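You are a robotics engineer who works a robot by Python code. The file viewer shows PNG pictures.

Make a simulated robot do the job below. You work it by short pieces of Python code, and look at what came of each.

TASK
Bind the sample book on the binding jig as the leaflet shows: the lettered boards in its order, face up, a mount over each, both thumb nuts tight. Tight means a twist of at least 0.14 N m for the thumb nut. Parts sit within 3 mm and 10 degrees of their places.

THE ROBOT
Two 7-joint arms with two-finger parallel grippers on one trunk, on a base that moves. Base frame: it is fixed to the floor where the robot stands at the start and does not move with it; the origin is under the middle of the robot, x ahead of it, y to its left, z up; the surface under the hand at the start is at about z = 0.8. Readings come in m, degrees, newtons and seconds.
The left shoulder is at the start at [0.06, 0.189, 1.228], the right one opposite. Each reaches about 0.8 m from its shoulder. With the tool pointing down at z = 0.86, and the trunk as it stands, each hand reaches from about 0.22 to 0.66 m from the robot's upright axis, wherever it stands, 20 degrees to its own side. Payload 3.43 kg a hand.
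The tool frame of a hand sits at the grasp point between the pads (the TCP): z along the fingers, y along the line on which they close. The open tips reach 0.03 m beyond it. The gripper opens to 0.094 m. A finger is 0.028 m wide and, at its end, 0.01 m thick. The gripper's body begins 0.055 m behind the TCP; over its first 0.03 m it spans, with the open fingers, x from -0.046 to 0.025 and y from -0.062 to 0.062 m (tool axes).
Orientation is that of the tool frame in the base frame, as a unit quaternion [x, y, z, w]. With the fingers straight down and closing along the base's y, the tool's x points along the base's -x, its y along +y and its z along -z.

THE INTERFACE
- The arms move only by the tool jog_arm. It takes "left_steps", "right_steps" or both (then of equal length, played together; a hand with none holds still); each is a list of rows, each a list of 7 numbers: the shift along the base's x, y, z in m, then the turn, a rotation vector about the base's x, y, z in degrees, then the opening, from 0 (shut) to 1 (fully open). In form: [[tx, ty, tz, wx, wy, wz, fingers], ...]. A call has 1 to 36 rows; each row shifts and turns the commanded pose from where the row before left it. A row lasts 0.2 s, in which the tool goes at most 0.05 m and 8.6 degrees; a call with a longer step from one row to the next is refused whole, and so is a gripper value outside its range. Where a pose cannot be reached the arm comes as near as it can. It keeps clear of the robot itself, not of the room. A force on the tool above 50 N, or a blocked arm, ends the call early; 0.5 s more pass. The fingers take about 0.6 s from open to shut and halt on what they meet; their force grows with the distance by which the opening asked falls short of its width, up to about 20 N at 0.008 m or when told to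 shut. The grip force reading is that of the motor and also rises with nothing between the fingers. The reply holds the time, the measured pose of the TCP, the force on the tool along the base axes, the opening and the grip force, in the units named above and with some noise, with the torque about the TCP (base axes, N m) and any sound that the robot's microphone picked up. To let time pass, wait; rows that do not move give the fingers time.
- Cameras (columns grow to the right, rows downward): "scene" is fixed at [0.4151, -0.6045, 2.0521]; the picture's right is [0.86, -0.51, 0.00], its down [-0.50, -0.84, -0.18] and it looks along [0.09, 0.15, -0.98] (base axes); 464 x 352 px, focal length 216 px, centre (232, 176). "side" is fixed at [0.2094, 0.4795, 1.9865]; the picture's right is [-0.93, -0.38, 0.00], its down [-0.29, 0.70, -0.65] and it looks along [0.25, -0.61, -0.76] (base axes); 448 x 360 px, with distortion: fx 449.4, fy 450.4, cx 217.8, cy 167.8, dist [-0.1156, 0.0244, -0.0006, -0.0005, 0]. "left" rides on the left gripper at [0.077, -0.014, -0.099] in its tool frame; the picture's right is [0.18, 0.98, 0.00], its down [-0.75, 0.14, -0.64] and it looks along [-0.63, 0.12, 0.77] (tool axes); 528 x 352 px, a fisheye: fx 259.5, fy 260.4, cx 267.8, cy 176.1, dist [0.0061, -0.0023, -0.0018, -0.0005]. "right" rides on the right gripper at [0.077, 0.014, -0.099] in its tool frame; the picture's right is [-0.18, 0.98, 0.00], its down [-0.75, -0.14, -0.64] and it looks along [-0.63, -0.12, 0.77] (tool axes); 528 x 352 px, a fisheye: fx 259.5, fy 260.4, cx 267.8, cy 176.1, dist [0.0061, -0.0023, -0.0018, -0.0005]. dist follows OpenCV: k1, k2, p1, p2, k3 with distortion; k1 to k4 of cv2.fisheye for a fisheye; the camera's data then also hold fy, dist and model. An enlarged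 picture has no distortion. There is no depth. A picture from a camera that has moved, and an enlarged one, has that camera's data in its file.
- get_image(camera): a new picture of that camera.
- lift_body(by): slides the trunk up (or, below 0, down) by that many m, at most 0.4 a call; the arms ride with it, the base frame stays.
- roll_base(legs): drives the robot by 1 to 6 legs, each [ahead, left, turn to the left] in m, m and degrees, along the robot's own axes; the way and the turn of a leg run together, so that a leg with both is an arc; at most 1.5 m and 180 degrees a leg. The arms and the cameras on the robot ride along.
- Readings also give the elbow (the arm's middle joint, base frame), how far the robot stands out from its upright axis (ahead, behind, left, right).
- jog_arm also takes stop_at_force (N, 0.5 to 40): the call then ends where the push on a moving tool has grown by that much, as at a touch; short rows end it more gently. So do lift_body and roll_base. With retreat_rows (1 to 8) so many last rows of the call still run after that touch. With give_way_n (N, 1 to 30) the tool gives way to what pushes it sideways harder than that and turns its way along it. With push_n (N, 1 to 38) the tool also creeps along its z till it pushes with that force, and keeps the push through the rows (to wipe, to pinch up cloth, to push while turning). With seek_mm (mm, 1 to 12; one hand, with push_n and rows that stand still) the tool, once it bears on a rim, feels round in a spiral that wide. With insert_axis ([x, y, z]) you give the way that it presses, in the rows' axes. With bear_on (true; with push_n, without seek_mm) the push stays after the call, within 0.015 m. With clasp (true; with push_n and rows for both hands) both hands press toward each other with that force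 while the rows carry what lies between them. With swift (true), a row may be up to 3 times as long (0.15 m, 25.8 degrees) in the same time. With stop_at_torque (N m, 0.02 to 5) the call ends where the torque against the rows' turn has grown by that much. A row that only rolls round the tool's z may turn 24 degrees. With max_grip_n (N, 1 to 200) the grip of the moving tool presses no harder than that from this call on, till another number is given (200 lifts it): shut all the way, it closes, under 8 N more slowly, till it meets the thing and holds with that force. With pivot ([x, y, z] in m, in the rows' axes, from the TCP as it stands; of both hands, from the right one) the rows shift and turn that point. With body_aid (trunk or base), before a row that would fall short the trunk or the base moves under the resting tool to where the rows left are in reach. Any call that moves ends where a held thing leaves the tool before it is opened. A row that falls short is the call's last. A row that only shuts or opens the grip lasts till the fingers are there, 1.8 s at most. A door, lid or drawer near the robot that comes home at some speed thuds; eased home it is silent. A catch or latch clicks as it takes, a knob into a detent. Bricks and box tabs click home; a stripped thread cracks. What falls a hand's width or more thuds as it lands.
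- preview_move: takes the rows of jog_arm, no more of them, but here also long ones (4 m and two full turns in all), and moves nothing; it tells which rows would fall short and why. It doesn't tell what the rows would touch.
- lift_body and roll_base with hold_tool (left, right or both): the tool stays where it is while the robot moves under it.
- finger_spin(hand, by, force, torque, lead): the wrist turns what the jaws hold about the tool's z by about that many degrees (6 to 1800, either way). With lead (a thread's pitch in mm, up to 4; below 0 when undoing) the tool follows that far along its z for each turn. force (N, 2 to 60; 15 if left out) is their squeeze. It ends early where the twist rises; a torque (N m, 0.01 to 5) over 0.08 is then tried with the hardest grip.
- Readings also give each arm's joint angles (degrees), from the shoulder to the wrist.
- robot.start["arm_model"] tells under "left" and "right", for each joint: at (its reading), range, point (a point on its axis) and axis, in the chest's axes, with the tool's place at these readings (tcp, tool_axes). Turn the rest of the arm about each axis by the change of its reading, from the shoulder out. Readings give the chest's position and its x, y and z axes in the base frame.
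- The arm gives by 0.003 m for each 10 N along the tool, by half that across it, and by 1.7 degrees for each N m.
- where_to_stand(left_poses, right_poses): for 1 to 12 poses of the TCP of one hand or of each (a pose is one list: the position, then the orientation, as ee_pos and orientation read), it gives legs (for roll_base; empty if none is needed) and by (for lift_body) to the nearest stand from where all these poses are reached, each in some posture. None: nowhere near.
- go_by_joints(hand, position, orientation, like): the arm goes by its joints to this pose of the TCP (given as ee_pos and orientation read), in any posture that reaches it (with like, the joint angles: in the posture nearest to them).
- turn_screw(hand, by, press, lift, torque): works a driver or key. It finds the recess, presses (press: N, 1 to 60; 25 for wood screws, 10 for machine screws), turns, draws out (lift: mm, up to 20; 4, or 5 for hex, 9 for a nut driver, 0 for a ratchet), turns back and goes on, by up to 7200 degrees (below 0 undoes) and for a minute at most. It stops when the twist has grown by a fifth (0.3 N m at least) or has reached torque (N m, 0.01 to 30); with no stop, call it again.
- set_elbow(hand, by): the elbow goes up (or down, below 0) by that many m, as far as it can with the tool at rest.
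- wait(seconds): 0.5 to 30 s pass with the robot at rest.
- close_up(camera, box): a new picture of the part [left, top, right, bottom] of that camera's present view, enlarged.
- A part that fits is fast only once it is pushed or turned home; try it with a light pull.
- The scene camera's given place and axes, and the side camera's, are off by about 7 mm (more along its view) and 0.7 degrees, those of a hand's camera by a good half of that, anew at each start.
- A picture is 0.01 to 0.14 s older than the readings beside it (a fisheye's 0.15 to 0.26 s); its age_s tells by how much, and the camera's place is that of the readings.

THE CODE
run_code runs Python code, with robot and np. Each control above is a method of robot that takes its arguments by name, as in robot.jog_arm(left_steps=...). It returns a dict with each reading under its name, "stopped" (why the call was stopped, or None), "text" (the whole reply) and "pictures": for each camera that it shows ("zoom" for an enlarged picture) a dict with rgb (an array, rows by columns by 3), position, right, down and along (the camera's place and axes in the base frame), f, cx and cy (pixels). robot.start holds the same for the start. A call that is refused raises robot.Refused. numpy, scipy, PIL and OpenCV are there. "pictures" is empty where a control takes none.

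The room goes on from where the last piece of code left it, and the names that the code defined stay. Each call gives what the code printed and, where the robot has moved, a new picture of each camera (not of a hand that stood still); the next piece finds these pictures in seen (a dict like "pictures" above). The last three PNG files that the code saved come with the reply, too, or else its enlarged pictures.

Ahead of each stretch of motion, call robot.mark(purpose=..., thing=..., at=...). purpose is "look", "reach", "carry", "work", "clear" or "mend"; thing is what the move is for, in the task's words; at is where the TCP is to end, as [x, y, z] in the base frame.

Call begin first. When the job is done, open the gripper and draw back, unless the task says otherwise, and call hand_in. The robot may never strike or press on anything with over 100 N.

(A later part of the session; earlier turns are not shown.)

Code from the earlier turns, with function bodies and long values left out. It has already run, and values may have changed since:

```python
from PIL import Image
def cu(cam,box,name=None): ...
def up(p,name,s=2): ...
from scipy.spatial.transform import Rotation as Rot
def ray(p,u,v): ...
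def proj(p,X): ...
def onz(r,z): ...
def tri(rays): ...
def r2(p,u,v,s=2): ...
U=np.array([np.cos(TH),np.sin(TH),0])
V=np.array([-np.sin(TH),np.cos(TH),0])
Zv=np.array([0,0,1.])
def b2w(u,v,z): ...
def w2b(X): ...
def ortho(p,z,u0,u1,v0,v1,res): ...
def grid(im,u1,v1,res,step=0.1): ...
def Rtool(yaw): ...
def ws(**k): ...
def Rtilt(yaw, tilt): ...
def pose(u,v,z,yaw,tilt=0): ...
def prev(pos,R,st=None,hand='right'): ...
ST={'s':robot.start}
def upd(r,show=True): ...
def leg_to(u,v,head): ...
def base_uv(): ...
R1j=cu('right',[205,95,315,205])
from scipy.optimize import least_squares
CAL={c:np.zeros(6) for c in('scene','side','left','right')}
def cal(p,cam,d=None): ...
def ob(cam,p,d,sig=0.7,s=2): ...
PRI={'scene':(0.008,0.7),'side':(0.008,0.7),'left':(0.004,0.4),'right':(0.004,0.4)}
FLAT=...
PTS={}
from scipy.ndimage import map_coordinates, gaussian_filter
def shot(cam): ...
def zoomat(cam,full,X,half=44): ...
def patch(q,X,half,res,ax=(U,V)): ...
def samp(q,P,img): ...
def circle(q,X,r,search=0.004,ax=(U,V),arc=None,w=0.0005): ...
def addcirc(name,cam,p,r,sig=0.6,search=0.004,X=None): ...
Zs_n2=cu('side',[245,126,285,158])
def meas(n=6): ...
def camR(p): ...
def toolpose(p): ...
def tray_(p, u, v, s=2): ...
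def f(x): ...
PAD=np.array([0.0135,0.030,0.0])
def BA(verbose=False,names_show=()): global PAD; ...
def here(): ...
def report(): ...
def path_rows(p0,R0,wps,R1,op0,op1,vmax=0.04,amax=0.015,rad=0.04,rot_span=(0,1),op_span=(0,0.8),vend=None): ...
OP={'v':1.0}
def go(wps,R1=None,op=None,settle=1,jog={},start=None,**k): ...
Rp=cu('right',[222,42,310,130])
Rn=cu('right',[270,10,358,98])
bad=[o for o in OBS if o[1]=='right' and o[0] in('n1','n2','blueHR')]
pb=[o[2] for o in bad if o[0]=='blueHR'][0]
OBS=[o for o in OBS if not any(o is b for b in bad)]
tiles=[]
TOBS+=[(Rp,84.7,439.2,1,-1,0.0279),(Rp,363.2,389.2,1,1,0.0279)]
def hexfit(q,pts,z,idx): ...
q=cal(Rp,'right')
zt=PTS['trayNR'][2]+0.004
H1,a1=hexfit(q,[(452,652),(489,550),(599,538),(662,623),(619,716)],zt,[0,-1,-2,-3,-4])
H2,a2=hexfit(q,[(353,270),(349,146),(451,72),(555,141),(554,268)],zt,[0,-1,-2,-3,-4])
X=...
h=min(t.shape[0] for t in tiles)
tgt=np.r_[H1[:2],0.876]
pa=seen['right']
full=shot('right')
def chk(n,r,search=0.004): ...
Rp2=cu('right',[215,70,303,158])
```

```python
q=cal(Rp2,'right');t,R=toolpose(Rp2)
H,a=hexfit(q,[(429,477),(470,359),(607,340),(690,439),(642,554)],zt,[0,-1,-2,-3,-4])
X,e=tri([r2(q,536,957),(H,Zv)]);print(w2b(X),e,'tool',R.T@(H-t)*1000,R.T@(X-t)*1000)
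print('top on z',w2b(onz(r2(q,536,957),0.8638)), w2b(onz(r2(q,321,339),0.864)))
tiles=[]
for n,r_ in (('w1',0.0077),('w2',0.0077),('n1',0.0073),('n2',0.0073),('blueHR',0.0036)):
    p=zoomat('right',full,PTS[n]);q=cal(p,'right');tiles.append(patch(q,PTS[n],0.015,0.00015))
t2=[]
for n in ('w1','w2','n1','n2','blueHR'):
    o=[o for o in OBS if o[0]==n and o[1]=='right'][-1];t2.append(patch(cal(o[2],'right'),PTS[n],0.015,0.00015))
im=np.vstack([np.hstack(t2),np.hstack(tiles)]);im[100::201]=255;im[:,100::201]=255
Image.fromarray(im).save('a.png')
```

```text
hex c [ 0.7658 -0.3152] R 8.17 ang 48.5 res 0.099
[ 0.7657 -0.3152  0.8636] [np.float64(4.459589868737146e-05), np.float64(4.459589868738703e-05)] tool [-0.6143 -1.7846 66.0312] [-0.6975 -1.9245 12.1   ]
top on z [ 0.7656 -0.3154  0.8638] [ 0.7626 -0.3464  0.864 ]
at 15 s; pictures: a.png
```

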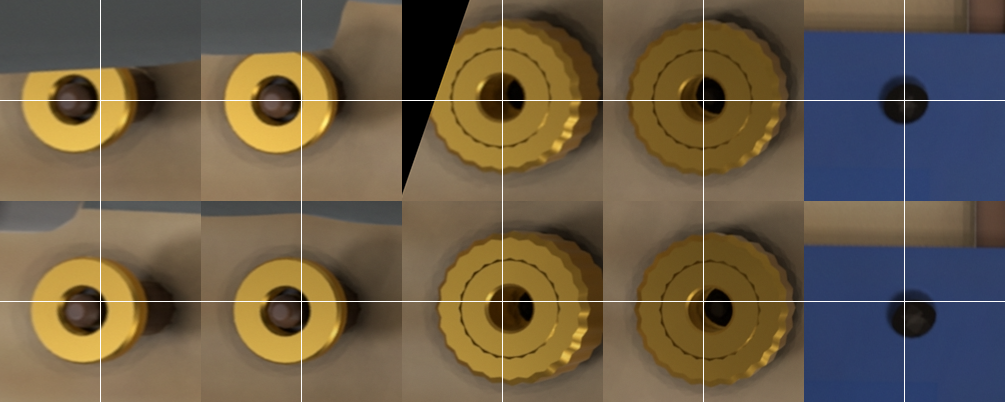

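```python
d=(H+X)/2-t; d[2]=0; print(w2b(d))
rows=[list(d)+[0,0,0,0.2],[0]*6+[0.14],[0]*6+[0.0],[0]*6+[0.0]]
r=upd(robot.jog_arm(right_steps=rows));OP['v']=0.0;report()
Rp3=cu('right',[215,70,303,158]); up(Rp3,'a.png')
```

```text
[0.0021 0.0004 0.    ]
t 16.5 stop None uvz [ 0.767  -0.3129  0.8766] F [-0.2, -0.7, -0.6] T [0.0, 0.01, -0.04] open 0.0045 gf 20.0 q [118.8, 32.7, 30.6, 95.4, 0.2, 21.2, -108.7] chest 1.1474
tool uvz [ 0.7664 -0.315   0.8772] yaw -100.12 lean u 0.07 v 0.13
at 17 s; pictures: scene, right, side, a.png
```

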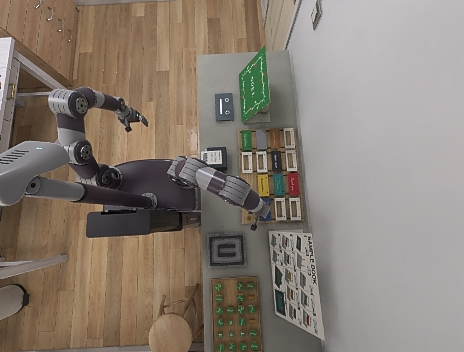

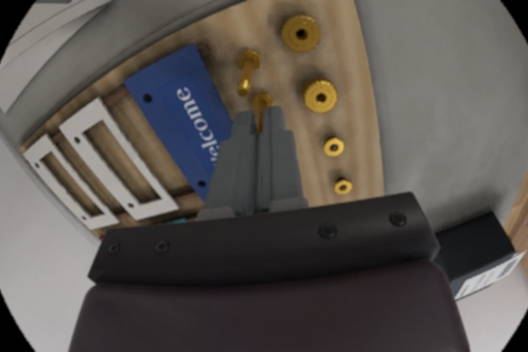

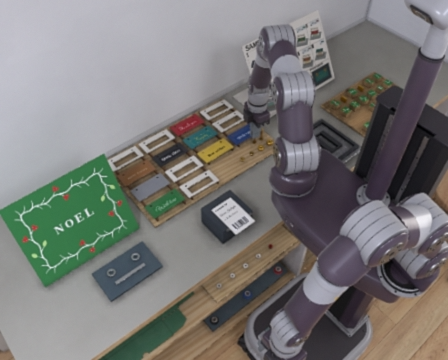

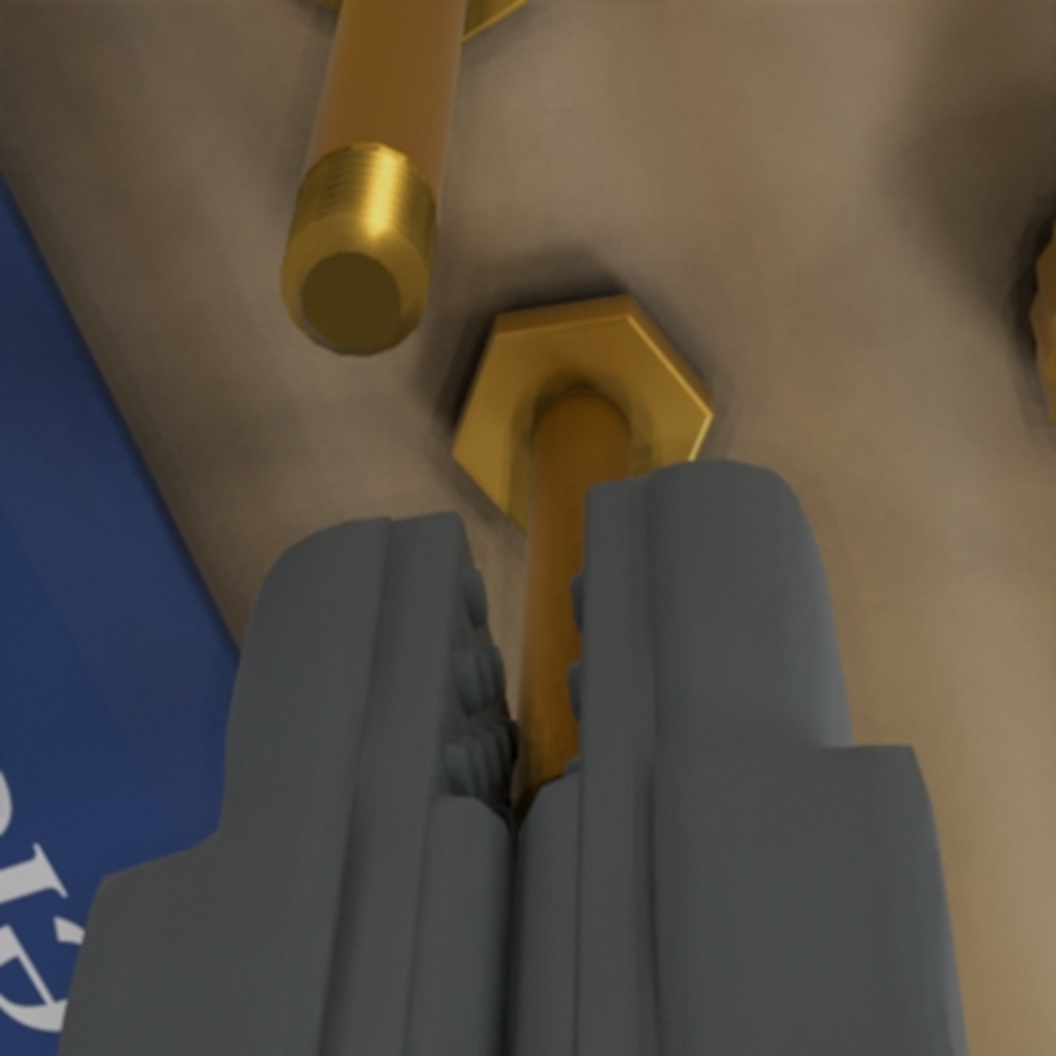

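```python
q=cal(Rp3,'right');t,R=toolpose(Rp3)
H,a=hexfit(q,[(452,455),(494,333),(630,315),(714,414)],zt,[0,-1,-2,-3]); print('tool',R.T@(H-t)*1000,'p2',w2b(onz(r2(q,350,299),0.864)))
TOBS+=[(Rp2,159.3,268,1,-1,0.0187),(Rp2,364.3,231.3,1,1,0.0187)]
Hin=R.T@(H-t)
Rg=Rtool(-100.1+11.5)
S=PTS['sockR']; tgt=S+Zv*(0.004+0.012)-Rg@Hin
print(w2b(tgt))
robot.mark(purpose='carry',thing='first binding post',at=list(map(float,tgt)))
r=go([np.r_[t[:2],0.925],b2w(0.72,0.12,0.935),np.r_[tgt[:2],0.925],tgt],Rg,rad=[0.03,0.1,0.025],rot_span=(0.15,0.85))
Rs=cu('right',[215,60,303,148]); up(Rs,'a.png')
```

```text
hex c [ 0.7668 -0.3148] R 8.23 ang 48.5 res 0.104
tool [-0.0258 -0.2189 67.5783] p2 [ 0.7638 -0.3464  0.864 ]
[0.6361 0.2876 0.8966]
t 21.7 stop None uvz [0.6383 0.2902 0.8962] F [0.3, -0.7, 0.8] T [-0.02, 0.02, 0.02] open 0.0045 gf 20.6 q [25.4, 45.0, 21.0, 75.5, -0.3, 38.6, -26.2] chest 1.1465
tool uvz [0.6395 0.2888 0.8971] yaw -88.97 lean u 0.10 v -0.25
err mm [3.4551 1.1835 0.4957] rot [-0.271   0.0297 -0.368 ] rows 21
at 22 s; pictures: scene, right, side, a.png
```

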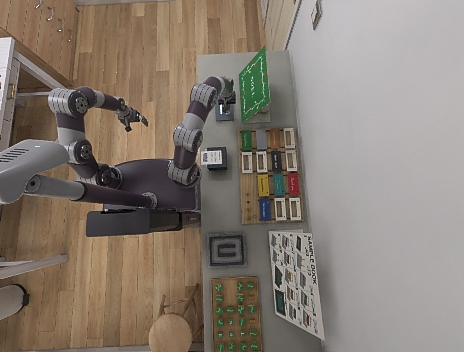

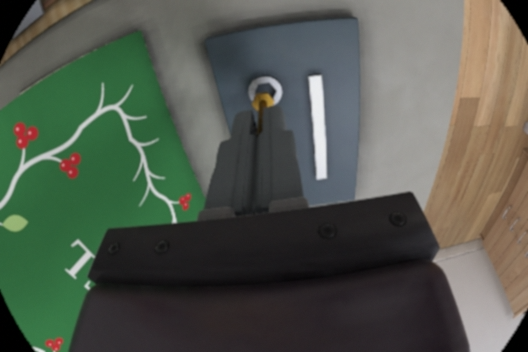

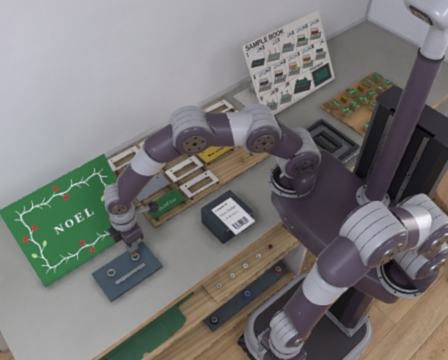

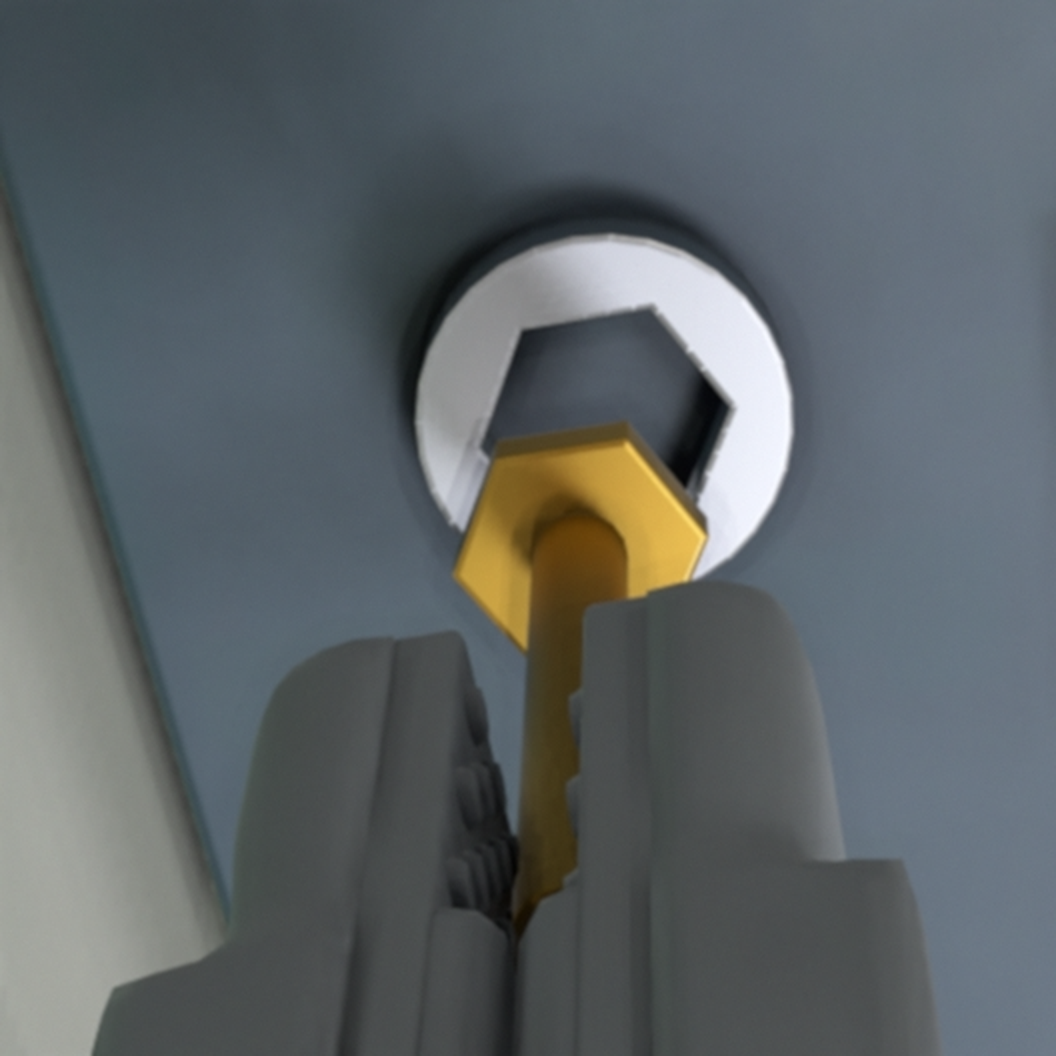

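```python
OBS=[o for o in OBS if not(o[0] in('w1','w2') and o[1]=='right' and o[5]==1.5)]
STOP={}
def skey(p): return tuple(np.round(p['position'],4))
def cal2(p,cam,d=None,e=None):
    q=cal(p,cam,d)
    if e is None: e=STOP.get(skey(p))
    if e is not None:
        Rr=Rot.from_rotvec(e[3:]).as_matrix(); q['position']=q['position']+e[:3]
        for k in('right','down','along'): q[k]=Rr@q[k]
    return q
DIST=[]
def BA(names_show=()):
    global PAD
    cnt={}
    for o in OBS: cnt[o[0]]=cnt.get(o[0],0)+1
    names=sorted(n for n in cnt if cnt[n]>1); cams=list(CAL)
    X0=[PTS[n] if n in PTS else tri([ray(cal(o[2],o[1]),o[3],o[4]) for o in OBS if o[0]==n])[0] for n in names]
    ix={n:i for i,n in enumerate(names)}
    groups={}
    for o in OBS:
        if o[0] in ix: groups.setdefault(id(o[2]),[]).append(o)
    keys=sorted({skey(g[0][2]) for g in groups.values() if g[0][1] in('left','right')}); n0=27+6*len(keys)
    def res(x,det=False):
        C={c:x[6*i:6*i+6] for i,c in enumerate(cams)};pad=x[24:27];E=dict(zip(keys,x[27:n0].reshape(-1,6)));X=x[n0:].reshape(-1,3);out=[];lab=[]
        for g in groups.values():
            q=cal2(g[0][2],g[0][1],C[g[0][1]],E.get(skey(g[0][2])))
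            e=(proj(q,X[[ix[o[0]] for o in g]])-np.array([[o[3],o[4]] for o in g]))/np.array([[o[5]] for o in g])
            out.append(e.ravel());lab+=[(o[0],o[1],e[j]) for j,o in enumerate(g)]
        for p,u,v,sx,sy,op in TOBS:
            t,R=toolpose(p);e=(proj(cal(p,'right',C['right']),t+R@[sx*pad[0],sy*(op/2+pad[2]),pad[1]])[0]-[u,v])/1.5
            out.append(e);lab.append(('pad','%d%d'%(sx,sy),e))
        out.append((pad-[0.0137,0.030,0.0005])/[0.0005,0.0005,0.0005])
        out.append((x[27:n0].reshape(-1,6)/np.r_[0.001,0.001,0.0007,[np.radians(0.1)]*3]).ravel())
        for c in cams: out.append(C[c]/np.r_[[PRI[c][0]]*3,[np.radians(PRI[c][1])]*3])
        for f in FLAT:
            zz=X[[ix[n] for n in f if n in ix],2]; out.append((zz-zz.mean())/0.0002)
        return lab if det else np.concatenate(out)
    s=least_squares(res,np.r_[np.concatenate([CAL[c] for c in cams]),PAD,np.ravel([STOP.get(k,np.zeros(6)) for k in keys]),np.ravel(X0)],x_scale=0.001,loss='soft_l1',f_scale=2,max_nfev=20)
    for i,c in enumerate(cams): CAL[c]=s.x[6*i:6*i+6]
    PAD=s.x[24:27]; STOP.update(dict(zip(keys,s.x[27:n0].reshape(-1,6))))
    for n in names: PTS[n]=s.x[n0:].reshape(-1,3)[ix[n]]
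    cov=np.linalg.inv(s.jac.T@s.jac);sd=np.sqrt(np.diag(cov))
    i=3;c='right'; print(c,CAL[c][:3]*1000,np.degrees(CAL[c][3:]),'sd',sd[6*i:6*i+3]*1000,np.degrees(sd[6*i+3:6*i+6]),'pad',PAD*1000)
    print('cost',s.cost,'n',len(s.fun)); print('big',[(a,b,np.round(e,1)) for a,b,e in res(s.x,True) if np.abs(e).max()>2.5])
    for k in keys: print(np.round(w2b(np.array(k)),3),np.round(w2b(STOP[k][:3])*1000,2),np.round(np.degrees(STOP[k][3:]),2))
    for n in names_show: print(n,w2b(PTS[n]),sd[n0+3*ix[n]:n0+3+3*ix[n]]*1000)
FLAT+= [['sockL','sockR','barNL','barFR'],['w1','w2'],['n1','n2']]
# post tips from the three stops at the tray
ob('right',Rp,{'p1t':(563,981),'p2t':(433,477)},1.0);ob('right',Rp2,{'p1t':(536,957),'p2t':(321,339)},1.0);ob('side',Zs_n2,{'p1t':(232,128),'p2t':(385,56)},1.5)
FLAT+=[['p1t','p2t']]
full=shot('right')
addcirc('sockR','right',Rs,0.0123,sig=1.0,search=0.005)
Rj2=cu('right',[190,5,370,185]); up(Rj2,'a.png')
Zs_j2=cu('side',[95,215,170,290]); up(Zs_j2,'b.png')
```

```text
sockR [0.6383 0.2868 0.813 ] r 12.62 e 0.038 302 213
at 22 s; pictures: a.png, b.png
```

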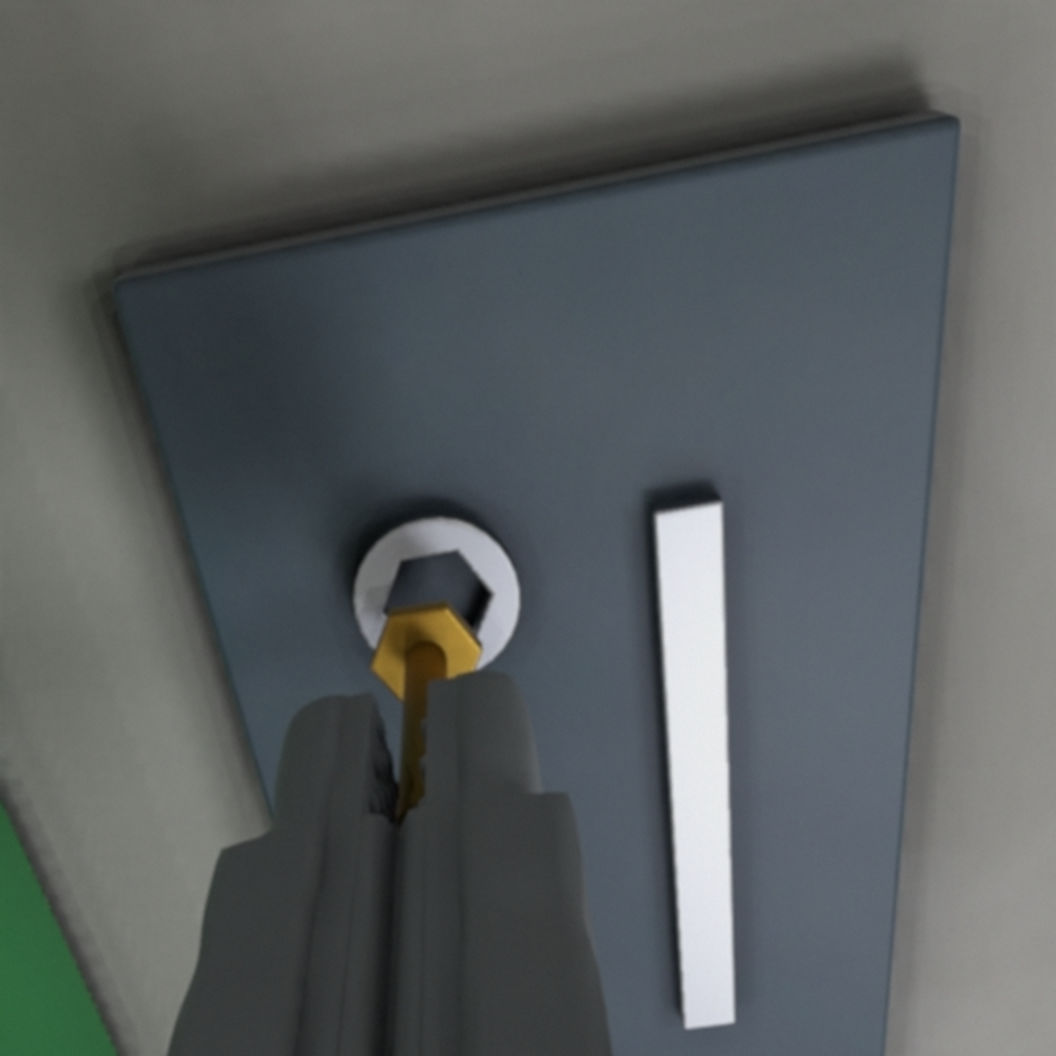

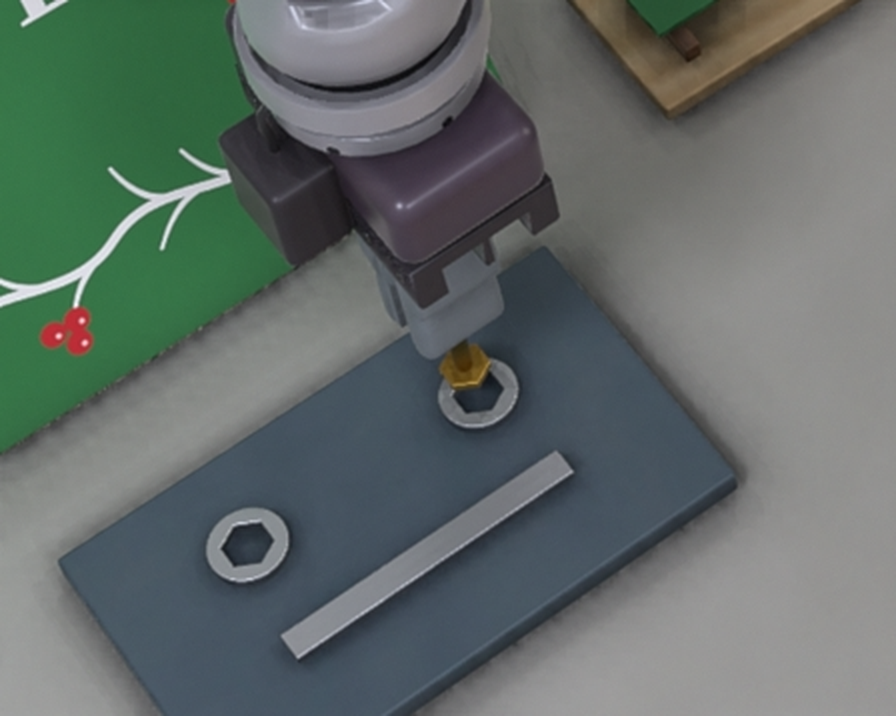

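```python
ob('right',Rj2,{'jigFR':(116,288),'jigNR':(960,122),'barFR':(655,514),'barNL':(735,1022),'sockR':(437,603)},1.0)
BA(['sockL','sockR','jigNR','greenHL','blueHR','n1','w1','p1t','p2t','trayNR'])
q=cal(Rs,'right');t,R=toolpose(Rs)
zs=PTS['sockR'][2]-STOP[skey(Rs)][2]
Sx,sa=hexfit(q,[(481,451),(522,329),(654,305),(734,407)],zs,[0,-1,-2,-3])
q3=cal(Rp3,'right');t3,R3=toolpose(Rp3)
X,e=tri([r2(cal2(Rs,'right'),580,555),r2(cal(Zs_j2,'side'),465,365)]);print('head tri',w2b(X),e)
for dz in (0.0665,0.0676,0.069):
    Hx,ha=hexfit(q,[(454,576),(495,458),(626,439),(707,537)],t[2]-dz,[0,-1,-2,-3]);print(dz,R.T@(Hx-t)*1000,'d',w2b(Sx-Hx)*1000)
```

```text
right [2.7638 2.6634 0.3877] [-0.4329  0.2616 -0.046 ] sd [0.3155 0.4893 0.6394] [0.1335 0.1136 0.0897] pad [13.7141 30.0265  0.8509]
cost 26.953039413044156 n 376
big []
[0.036 0.137 1.102] [ 0.1  -0.2   0.08] [-0.04 -0.   -0.01]
[ 0.413 -0.257  1.158] [0.28 0.6  0.35] [ 0.05 -0.08  0.02]
[0.229 0.244 1.102] [ 0.04  0.16 -0.05] [ 0.03 -0.02 -0.  ]
[ 0.736 -0.389  0.974] [0.68 0.25 0.24] [ 0.01 -0.02 -0.03]
[ 0.744 -0.394  1.01 ] [-0.68 -0.81 -0.19] [-0.02  0.03  0.01]
[0.562 0.065 1.159] [ 1.03 -0.25 -0.02] [-0.06 -0.02 -0.01]
[0.668 0.051 1.079] [-0.15 -0.02 -0.06] [-0.    0.01 -0.02]
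[0.627 0.212 0.996] [-1.32  0.11 -0.33] [0.02 0.03 0.02]
sockL [0.6365 0.3706 0.8149] [1.0157 1.0316 1.0543]
sockR [0.6366 0.2862 0.8148] [0.8588 0.8649 1.047 ]
jigNR [0.5629 0.2387 0.8101] [0.7958 0.835  1.0616]
greenHL [0.7612 0.1449 0.8184] [0.8058 0.712  1.0251]
blueHR [ 0.8375 -0.3541  0.8184] [0.8776 0.7803 1.024 ]
n1 [ 0.7272 -0.3098  0.8202] [0.7334 0.711  1.0341]
w1 [ 0.7284 -0.2217  0.8166] [0.7167 0.7481 1.1296]
p1t [ 0.7664 -0.3153  0.8643] [0.7724 0.6911 1.0223]
p2t [ 0.7633 -0.3462  0.8643] [0.755  0.6806 1.0408]
trayNR [ 0.6874 -0.383   0.8067] [0.8246 0.9267 1.3095]
hex c [0.6379 0.2863] R 8.61 ang 0.5 res 0.103
head tri [0.6383 0.2878 0.8309] [np.float64(3.126340415155641e-05), np.float64(3.126340415130345e-05)]
hex c [0.6399 0.288 ] R 8.09 ang 59.6 res 0.067
0.0665 [ 0.4365 -0.1892 66.503 ] d [ -1.9619  -1.7425 -15.4201]
hex c [0.64   0.2885] R 8.14 ang 59.6 res 0.068
0.0676 [-0.049  -0.2976 67.601 ] d [ -2.0635  -2.225  -14.3201]
hex c [0.6401 0.2891] R 8.21 ang 59.6 res 0.068
0.069 [-0.6669 -0.4356 68.9985] d [ -2.1928  -2.8391 -12.9201]
at 22 s; pictures: none, as the robot has not moved
```

```python
def nudge(du,dv,dz,yaw=0,n=2,op=None,settle=1,lead=True,**jog):
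    op=OP['v'] if op is None else op
    rows=[]
    for i in range(n):
        f=(1.0 if i==0 else 0.0) if lead else 1/n
        rows.append(list(map(float,b2w(du*f,dv*f,dz/n)/1000))+[0,0,float(yaw*f),op])
    t0,_=here(); e0=np.array(ST['s']['right_ee_pos'])
    r=upd(robot.jog_arm(right_steps=rows+[[0]*6+[op]]*settle,**jog));OP['v']=op
    t,R=report(); print('moved cam',w2b(t-t0)*1000,'ee',w2b(np.array(r['right_ee_pos'])-e0)*1000, r.get('right_mean force'))
    if r['stopped'] or 'sound' in r['text']: print([l for l in r['text'].split('\n') if not l.startswith(('left','right_','chest','trunk','robot x','stands'))])
    return r
r=nudge(-2.05,-2.1,-8.5,yaw=0.7)
Rs2=cu('right',[215,60,303,148]); up(Rs2,'a.png')
```

```text
t 22.7 stop None uvz [0.6356 0.2858 0.8872] F [0.6, 0.8, 0.1] T [-0.03, 0.0, 0.0] open 0.0045 gf 19.9 q [25.3, 45.5, 21.7, 75.9, -0.3, 37.1, -26.8] chest 1.1465
tool uvz [0.6345 0.284  0.8874] yaw -88.00 lean u -0.05 v -0.36
moved cam [-5.0264 -4.7725 -9.6805] ee [-2.6174 -4.4496 -9.    ] None
at 23 s; pictures: scene, right, side, a.png
```

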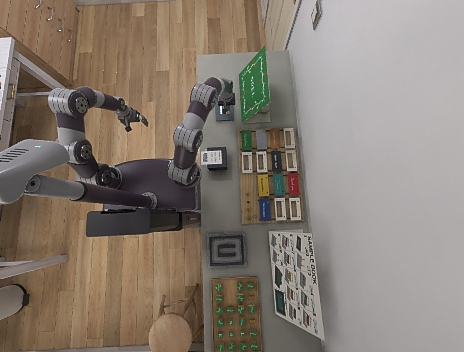

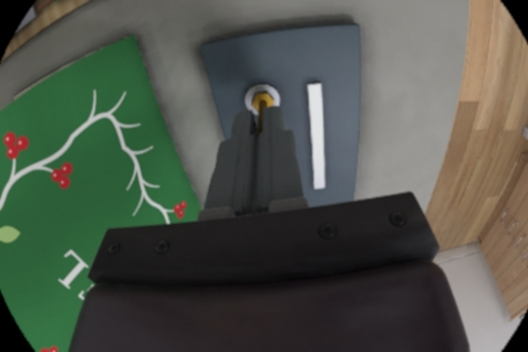

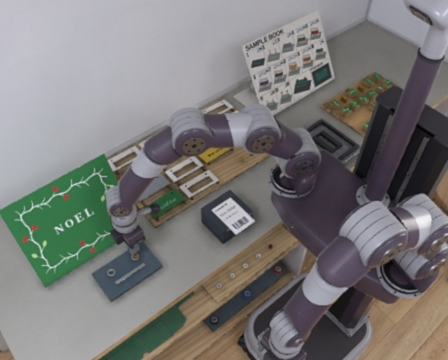

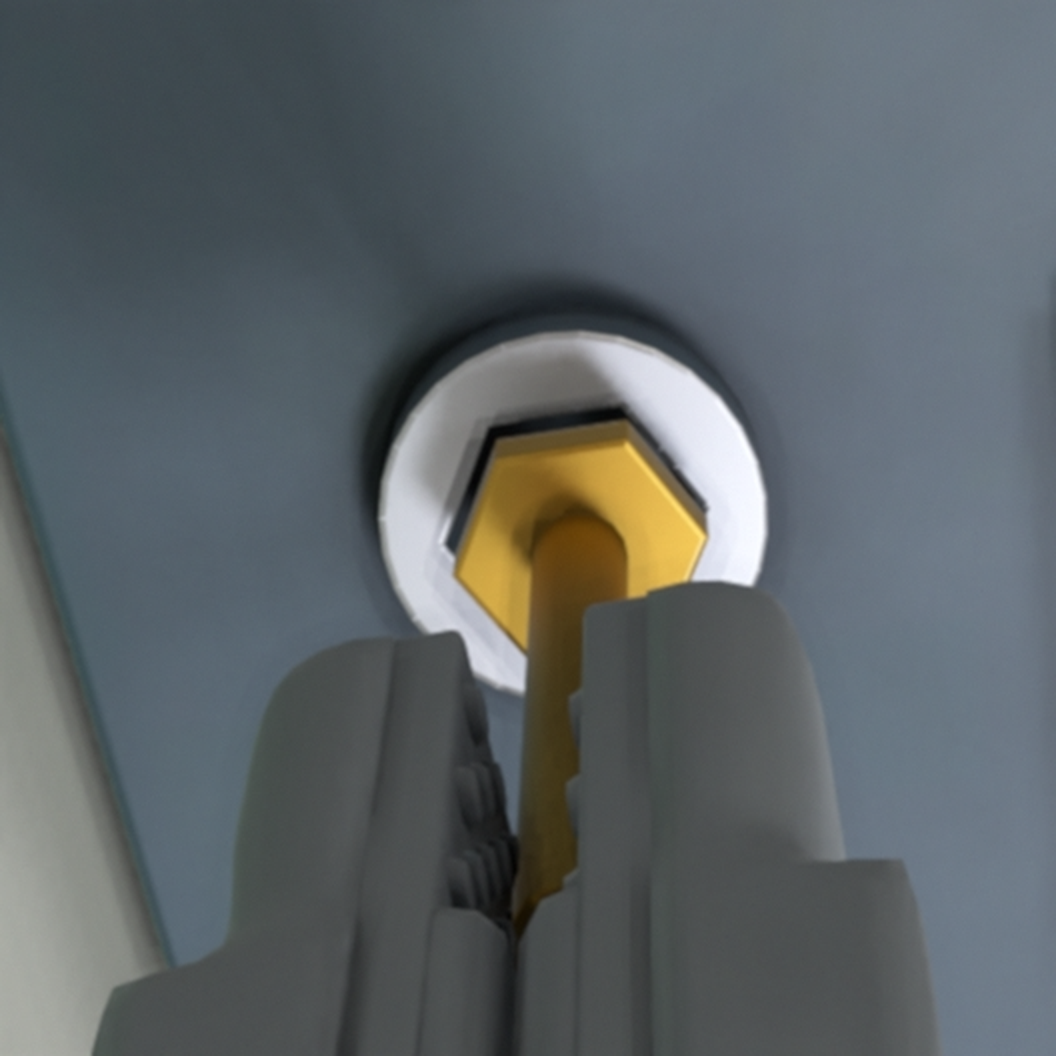

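```python
def edge_pts(q,img,A,B,nrm,span,n=30,res=0.00005,w=0.0002):
    P=A+(B-A)*np.linspace(0,1,n)[:,None]; ss=np.arange(-span,span+1e-9,res)
    Q=P[:,None]+ss[None,:,None]*nrm
    e=np.linalg.norm(samp(q,Q+nrm*w,img)-samp(q,Q-nrm*w,img),axis=-1); e=gaussian_filter(e,(0,2))
    m=proj(q,P);H,W=img.shape[:2];ok=(m[:,0]>3)&(m[:,1]>3)&(m[:,0]<W-4)&(m[:,1]<H-4)
    return (P+ss[e.argmax(1)][:,None]*nrm)[ok],e.max(1)[ok]
def rectfit(qs,c,ang,Lu,Lv,spans=(0.003,0.0008),fixed=False):
    # rectangle in a level plane; qs: list of calibrated pictures
    x=np.r_[w2b(c)[:2],ang,Lu,Lv];z=c[2]
    imgs=[gaussian_filter(q['rgb'].astype(float),(0.7,0.7,0)) for q in qs]
    def fr(x): 
        a=x[2];return b2w(x[0],x[1],z),np.cos(a)*U+np.sin(a)*V,-np.sin(a)*U+np.cos(a)*V
    for span in spans:
        C,a,b=fr(x);E=[]
        for q,img in zip(qs,imgs):
            for k,(n_,t_,h,l) in enumerate(((a,b,x[3],x[4]),(-a,b,x[3],x[4]),(b,a,x[4],x[3]),(-b,a,x[4],x[3]))):
                m=l/2-min(span+0.0005,l*0.3); P,w=edge_pts(q,img,C+n_*h/2-t_*m,C+n_*h/2+t_*m,n_,span); E.append((k,P,np.minimum(w/25,1)))
        def f(x):
            C,a,b=fr(x);o=[w*((P-C)@(a,-a,b,-b)[k]-x[3+k//2]/2)*1000 for k,P,w in E]
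            return np.concatenate(o+[(x[3:]-[Lu,Lv])*(1e5 if fixed else 1)])
        s=least_squares(f,x,loss='cauchy',f_scale=0.15,x_scale=[1e-3,1e-3,0.01,1e-3,1e-3]);x=s.x
    return x,np.median(np.abs(s.fun))
Rj3=cu('right',[190,25,370,205])
bc=(PTS['barNL']+PTS['barFR'])/2
for p,s_ in ((Rj2,Rs),(Rj3,Rs2)):
    q=cal2(p,'right');x,e=rectfit([q],bc,0,0.01,0.1);c,rr,e2=circle(cal2(s_,'right'),PTS['sockR'],0.0125,0.005,arc=(150,390));print('bar',x*[1,1,57.3,1000,1000],e,'sock',w2b(c),rr,e2,'camz',q['position'][2])
x,e=rectfit([cal2(R1j,'right')],bc,0,0.01,0.1);print('bar far',x*[1,1,57.3,1000,1000],e)
for n in('sockL','sockR'): c,rr,e2=circle(cal2(R1j,'right'),PTS[n],0.0125,0.002);print(n,w2b(c),rr,e2)
q=cal(Rs2,'right');t,R=toolpose(Rs2)
Hx,ha=hexfit(q,[(454,576),(495,458),(626,439),(707,537)],t[2]-0.0670,[0,-1,-2,-3]);print(w2b(Hx),'d',w2b(circle(q,PTS['sockR'],0.0125,0.005,arc=(150,390))[0]-Hx)*1000)
```

```text
bar [  0.5984   0.3284   0.1167   9.6688 100.094 ] 0.04362503986577587 sock [0.6367 0.2862 0.8148] 0.01247297190435165 2.950871923810604e-05 camz 0.9974675375142164
bar [ 0.5969  0.3257  0.2902  9.6561 99.9864] 0.04593475483351435 sock [0.6353 0.2836 0.8148] 0.012452926459901861 2.686379900176893e-05 camz 0.9882964441378951
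bar far [  0.5985   0.3285   0.0926   9.8412 100.0504] 0.03594459921892317
sockL [0.6365 0.3708 0.8149] 0.012578978385177637 4.959502012197433e-05
sockR [0.6366 0.2865 0.8148] 0.012561177438337305 2.7350552563353374e-05
hex c [0.6347 0.2834] R 8.11 ang 0.6 res 0.067
[0.6347 0.2834 0.8204] d [ 0.5613  0.2138 -5.5672]
at 23 s; pictures: 216_zoom.png
```

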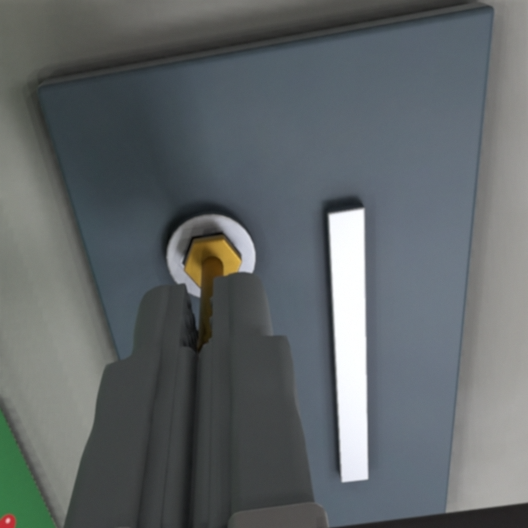

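```python
r=nudge(0.45,0.2,-7.5,n=4,settle=2,stop_at_force=3)
Rs3=cu('right',[215,60,303,148]); up(Rs3,'a.png')
```

```text
t 24.1 stop stopped in row 4 (right hand): the force on the tool changed by as much as was asked; the commanded pose now lies on the row's line, as far along as the tool got uvz [0.6364 0.2849 0.8843] F [0.2, 1.2, 0.0] T [-0.01, -0.04, 0.01] open 0.0045 gf 20.0 q [25.3, 46.0, 21.8, 75.6, -0.3, 36.8, -26.9] chest 1.1465
tool uvz [0.6355 0.2857 0.8825] yaw -88.11 lean u 0.03 v -0.37
moved cam [ 0.9647  1.6761 -4.8981] ee [ 0.7813 -0.8304 -2.9   ] None
['t: 24.1', "right joints allow a turn about the tool's z of: [200.0, -140.0]", "stopped in row 4 (right hand): the force on the tool changed by as much as was asked; the commanded pose now lies on the row's line, as far along as the tool got"]
at 24 s; pictures: scene, right, side, a.png
```

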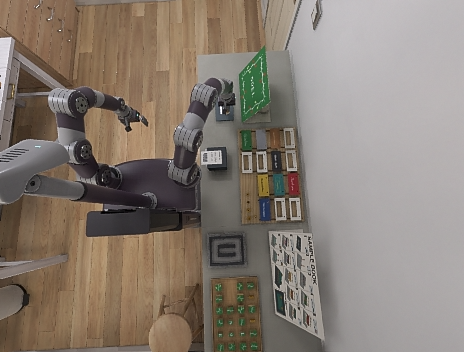

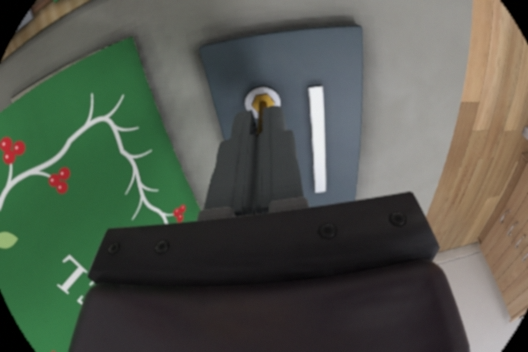

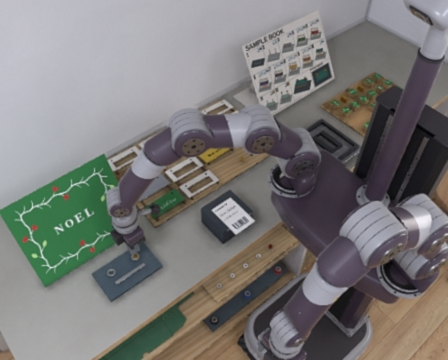

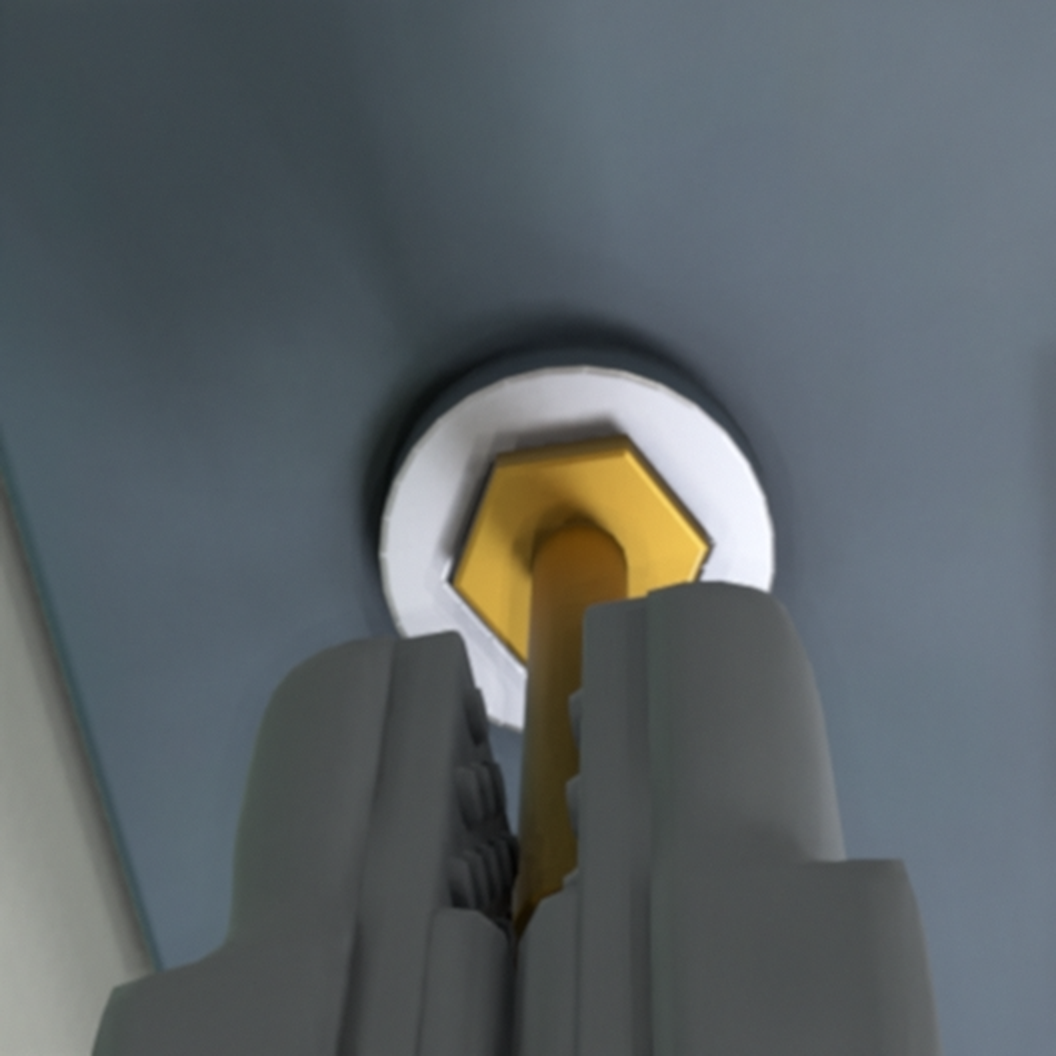

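```python
BARX,_=rectfit([cal2(Rj2,'right')],bc,0,0.01,0.1); BARL=BARX[4]
def jigfix(p):
    # translation error of this stop, from the bar
    k=skey(p); STOP[k]=np.zeros(6)
    for it in range(2):
        q=cal2(p,'right');x,e=rectfit([q],b2w(*BARX[:2],bc[2]),0,0.0097,0.1,spans=(0.004,0.0008))
        o=q['position'];c=b2w(*x[:2],bc[2]); STOP[k][:3]+=b2w(*BARX[:2],bc[2])-(o+(c-o)*BARL/x[4])
    print('stop err',w2b(STOP[k][:3])*1000,'bar ang %.2f'%np.degrees(x[2]-BARX[2]),'e %.3f'%e);return STOP[k][:3]
Rj4=cu('right',[190,25,370,205]);jigfix(Rj3);jigfix(Rj4)
for p in (Rs,Rs2,Rs3): print(w2b(toolpose(p)[0]+STOP[skey(p)][:3]))
q=cal2(Rs3,'right');t,R=toolpose(Rs3);t=t+STOP[skey(Rs3)][:3]
Hx,ha=hexfit(q,[(451,583),(495,466),(628,448),(710,548)],t[2]-0.0670,[0,-1,-2,-3]);print(w2b(Hx))
Zs_j3=cu('side',[122,242,148,268]); up(Zs_j3,'a.png')
Zc_j3=cu('scene',[215,98,241,124]); up(Zc_j3,'b.png')
```

```text
stop err [1.4691 2.6345 0.1742] bar ang 0.16 e 0.039
stop err [0.5508 0.2384 0.9342] bar ang 0.05 e 0.044
[0.6382 0.2889 0.8968]
[0.636  0.2866 0.8876]
[0.636  0.2859 0.8834]
hex c [0.6364 0.2859] R 8.26 ang 59.6 res 0.036
[0.6364 0.2859 0.8164]
at 24 s; pictures: a.png, b.png
```

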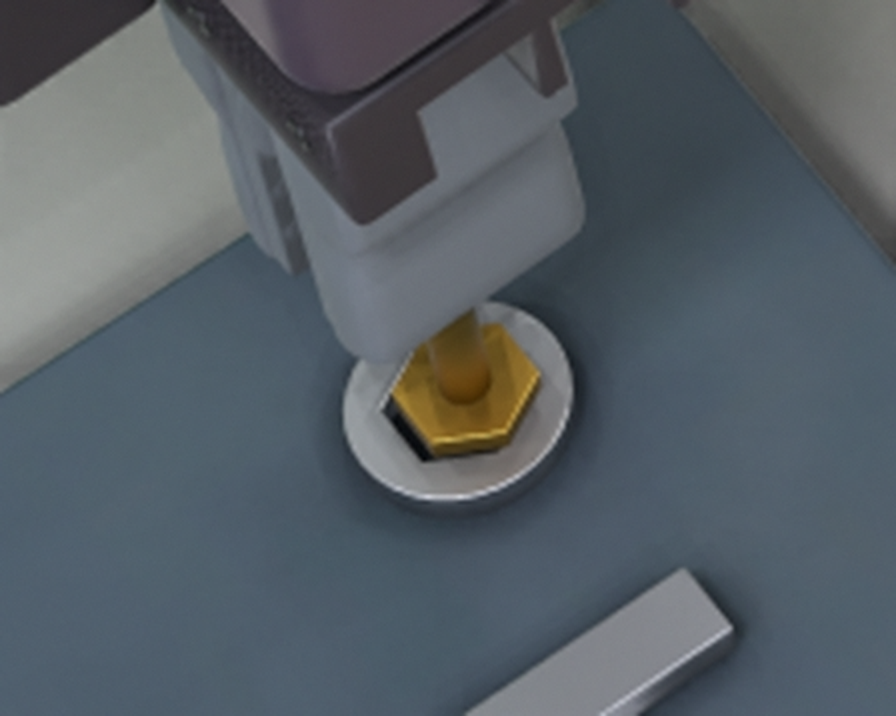

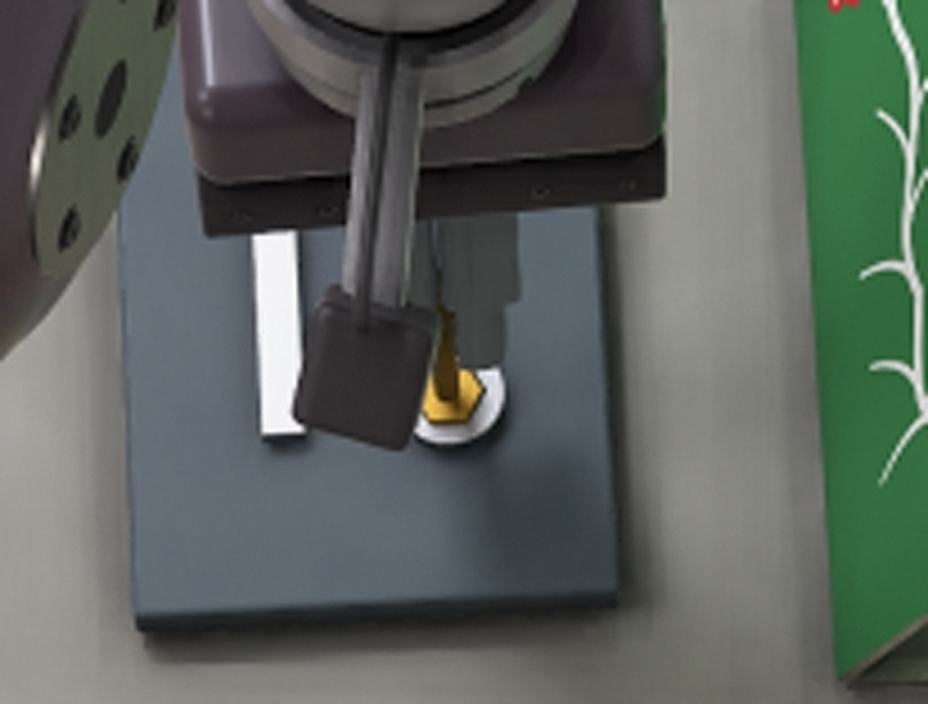

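```python
qs=cal(Zs_j3,'side');q=cal2(Rs3,'right')
cr,rr,e=circle(qs,PTS['sockR'],0.0125,0.003,arc=(60,300),w=0.0008);ch,_,_=circle(q,PTS['sockR'],0.0125,0.002,arc=(150,390));print(w2b(cr),rr,w2b(ch))
for zz in (0.816,0.817,0.818,0.819,0.820):
    A,_=hexfit(qs,[(391,390),(432,443),(508,431),(540,374),(500,326)],zz,[0,1,2,3,4])
    B,_=hexfit(q,[(451,583),(495,466),(628,448),(710,548)],zz,[0,-1,-2,-3])
    print(zz,w2b(A-cr)*1000,w2b(B-ch)*1000)
```

```text
[0.6364 0.2866 0.8148] 0.012539460723929462 [0.6367 0.2862 0.8148]
hex c [0.6369 0.285 ] R 8.00 ang 59.1 res 0.400
hex c [0.6365 0.2861] R 8.28 ang 59.6 res 0.036
0.816 [ 0.5145 -1.6517  1.1662] [-0.2138 -0.1636  1.1662]
hex c [0.6364 0.2852] R 8.00 ang 59.1 res 0.399
hex c [0.6364 0.2856] R 8.23 ang 59.6 res 0.036
0.817 [-0.0671 -1.4431  2.1662] [-0.2989 -0.6047  2.1662]
hex c [0.6358 0.2854] R 7.99 ang 59.1 res 0.399
hex c [0.6363 0.2852] R 8.18 ang 59.6 res 0.035
0.818 [-0.6488 -1.2346  3.1662] [-0.384  -1.0458  3.1662]
hex c [0.6352 0.2856] R 7.98 ang 59.1 res 0.399
hex c [0.6362 0.2848] R 8.13 ang 59.6 res 0.035
0.819 [-1.2304 -1.026   4.1662] [-0.4691 -1.4869  4.1662]
hex c [0.6346 0.2858] R 7.98 ang 59.1 res 0.398
hex c [0.6361 0.2843] R 8.08 ang 59.6 res 0.035
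0.82 [-1.8121 -0.8175  5.1662] [-0.5543 -1.9281  5.1662]
at 24 s; pictures: none, as the robot has not moved
```

```python
robot.mark(purpose='mend',thing='first binding post',at=list(map(float,b2w(0.6365,0.287,0.884))))
r=nudge(0.45,1.2,0.6,n=1,settle=2)
Rs4=cu('right',[215,60,303,148]); up(Rs4,'a.png');Rj5=cu('right',[190,25,370,205]);jigfix(Rj5);print(w2b(toolpose(Rs4)[0]+STOP[skey(Rs4)][:3]))
Zs_j4=cu('side',[122,242,148,268]); up(Zs_j4,'b.png')
```

```text
t 24.8 stop None uvz [0.6379 0.2869 0.8833] F [0.3, -0.6, 0.4] T [0.01, 0.0, 0.02] open 0.0045 gf 20.0 q [25.3, 46.2, 21.6, 75.3, -0.3, 37.2, -26.9] chest 1.1465
tool uvz [0.6364 0.2861 0.884 ] yaw -88.12 lean u -0.03 v -0.32
moved cam [0.9637 0.4282 1.4565] ee [ 1.473   1.9158 -1.    ] [0.04, -0.09, -0.16]
stop err [0.1254 0.3936 0.0815] bar ang 0.06 e 0.043
[0.6366 0.2865 0.884 ]
at 25 s; pictures: scene, side, a.png, b.png
```

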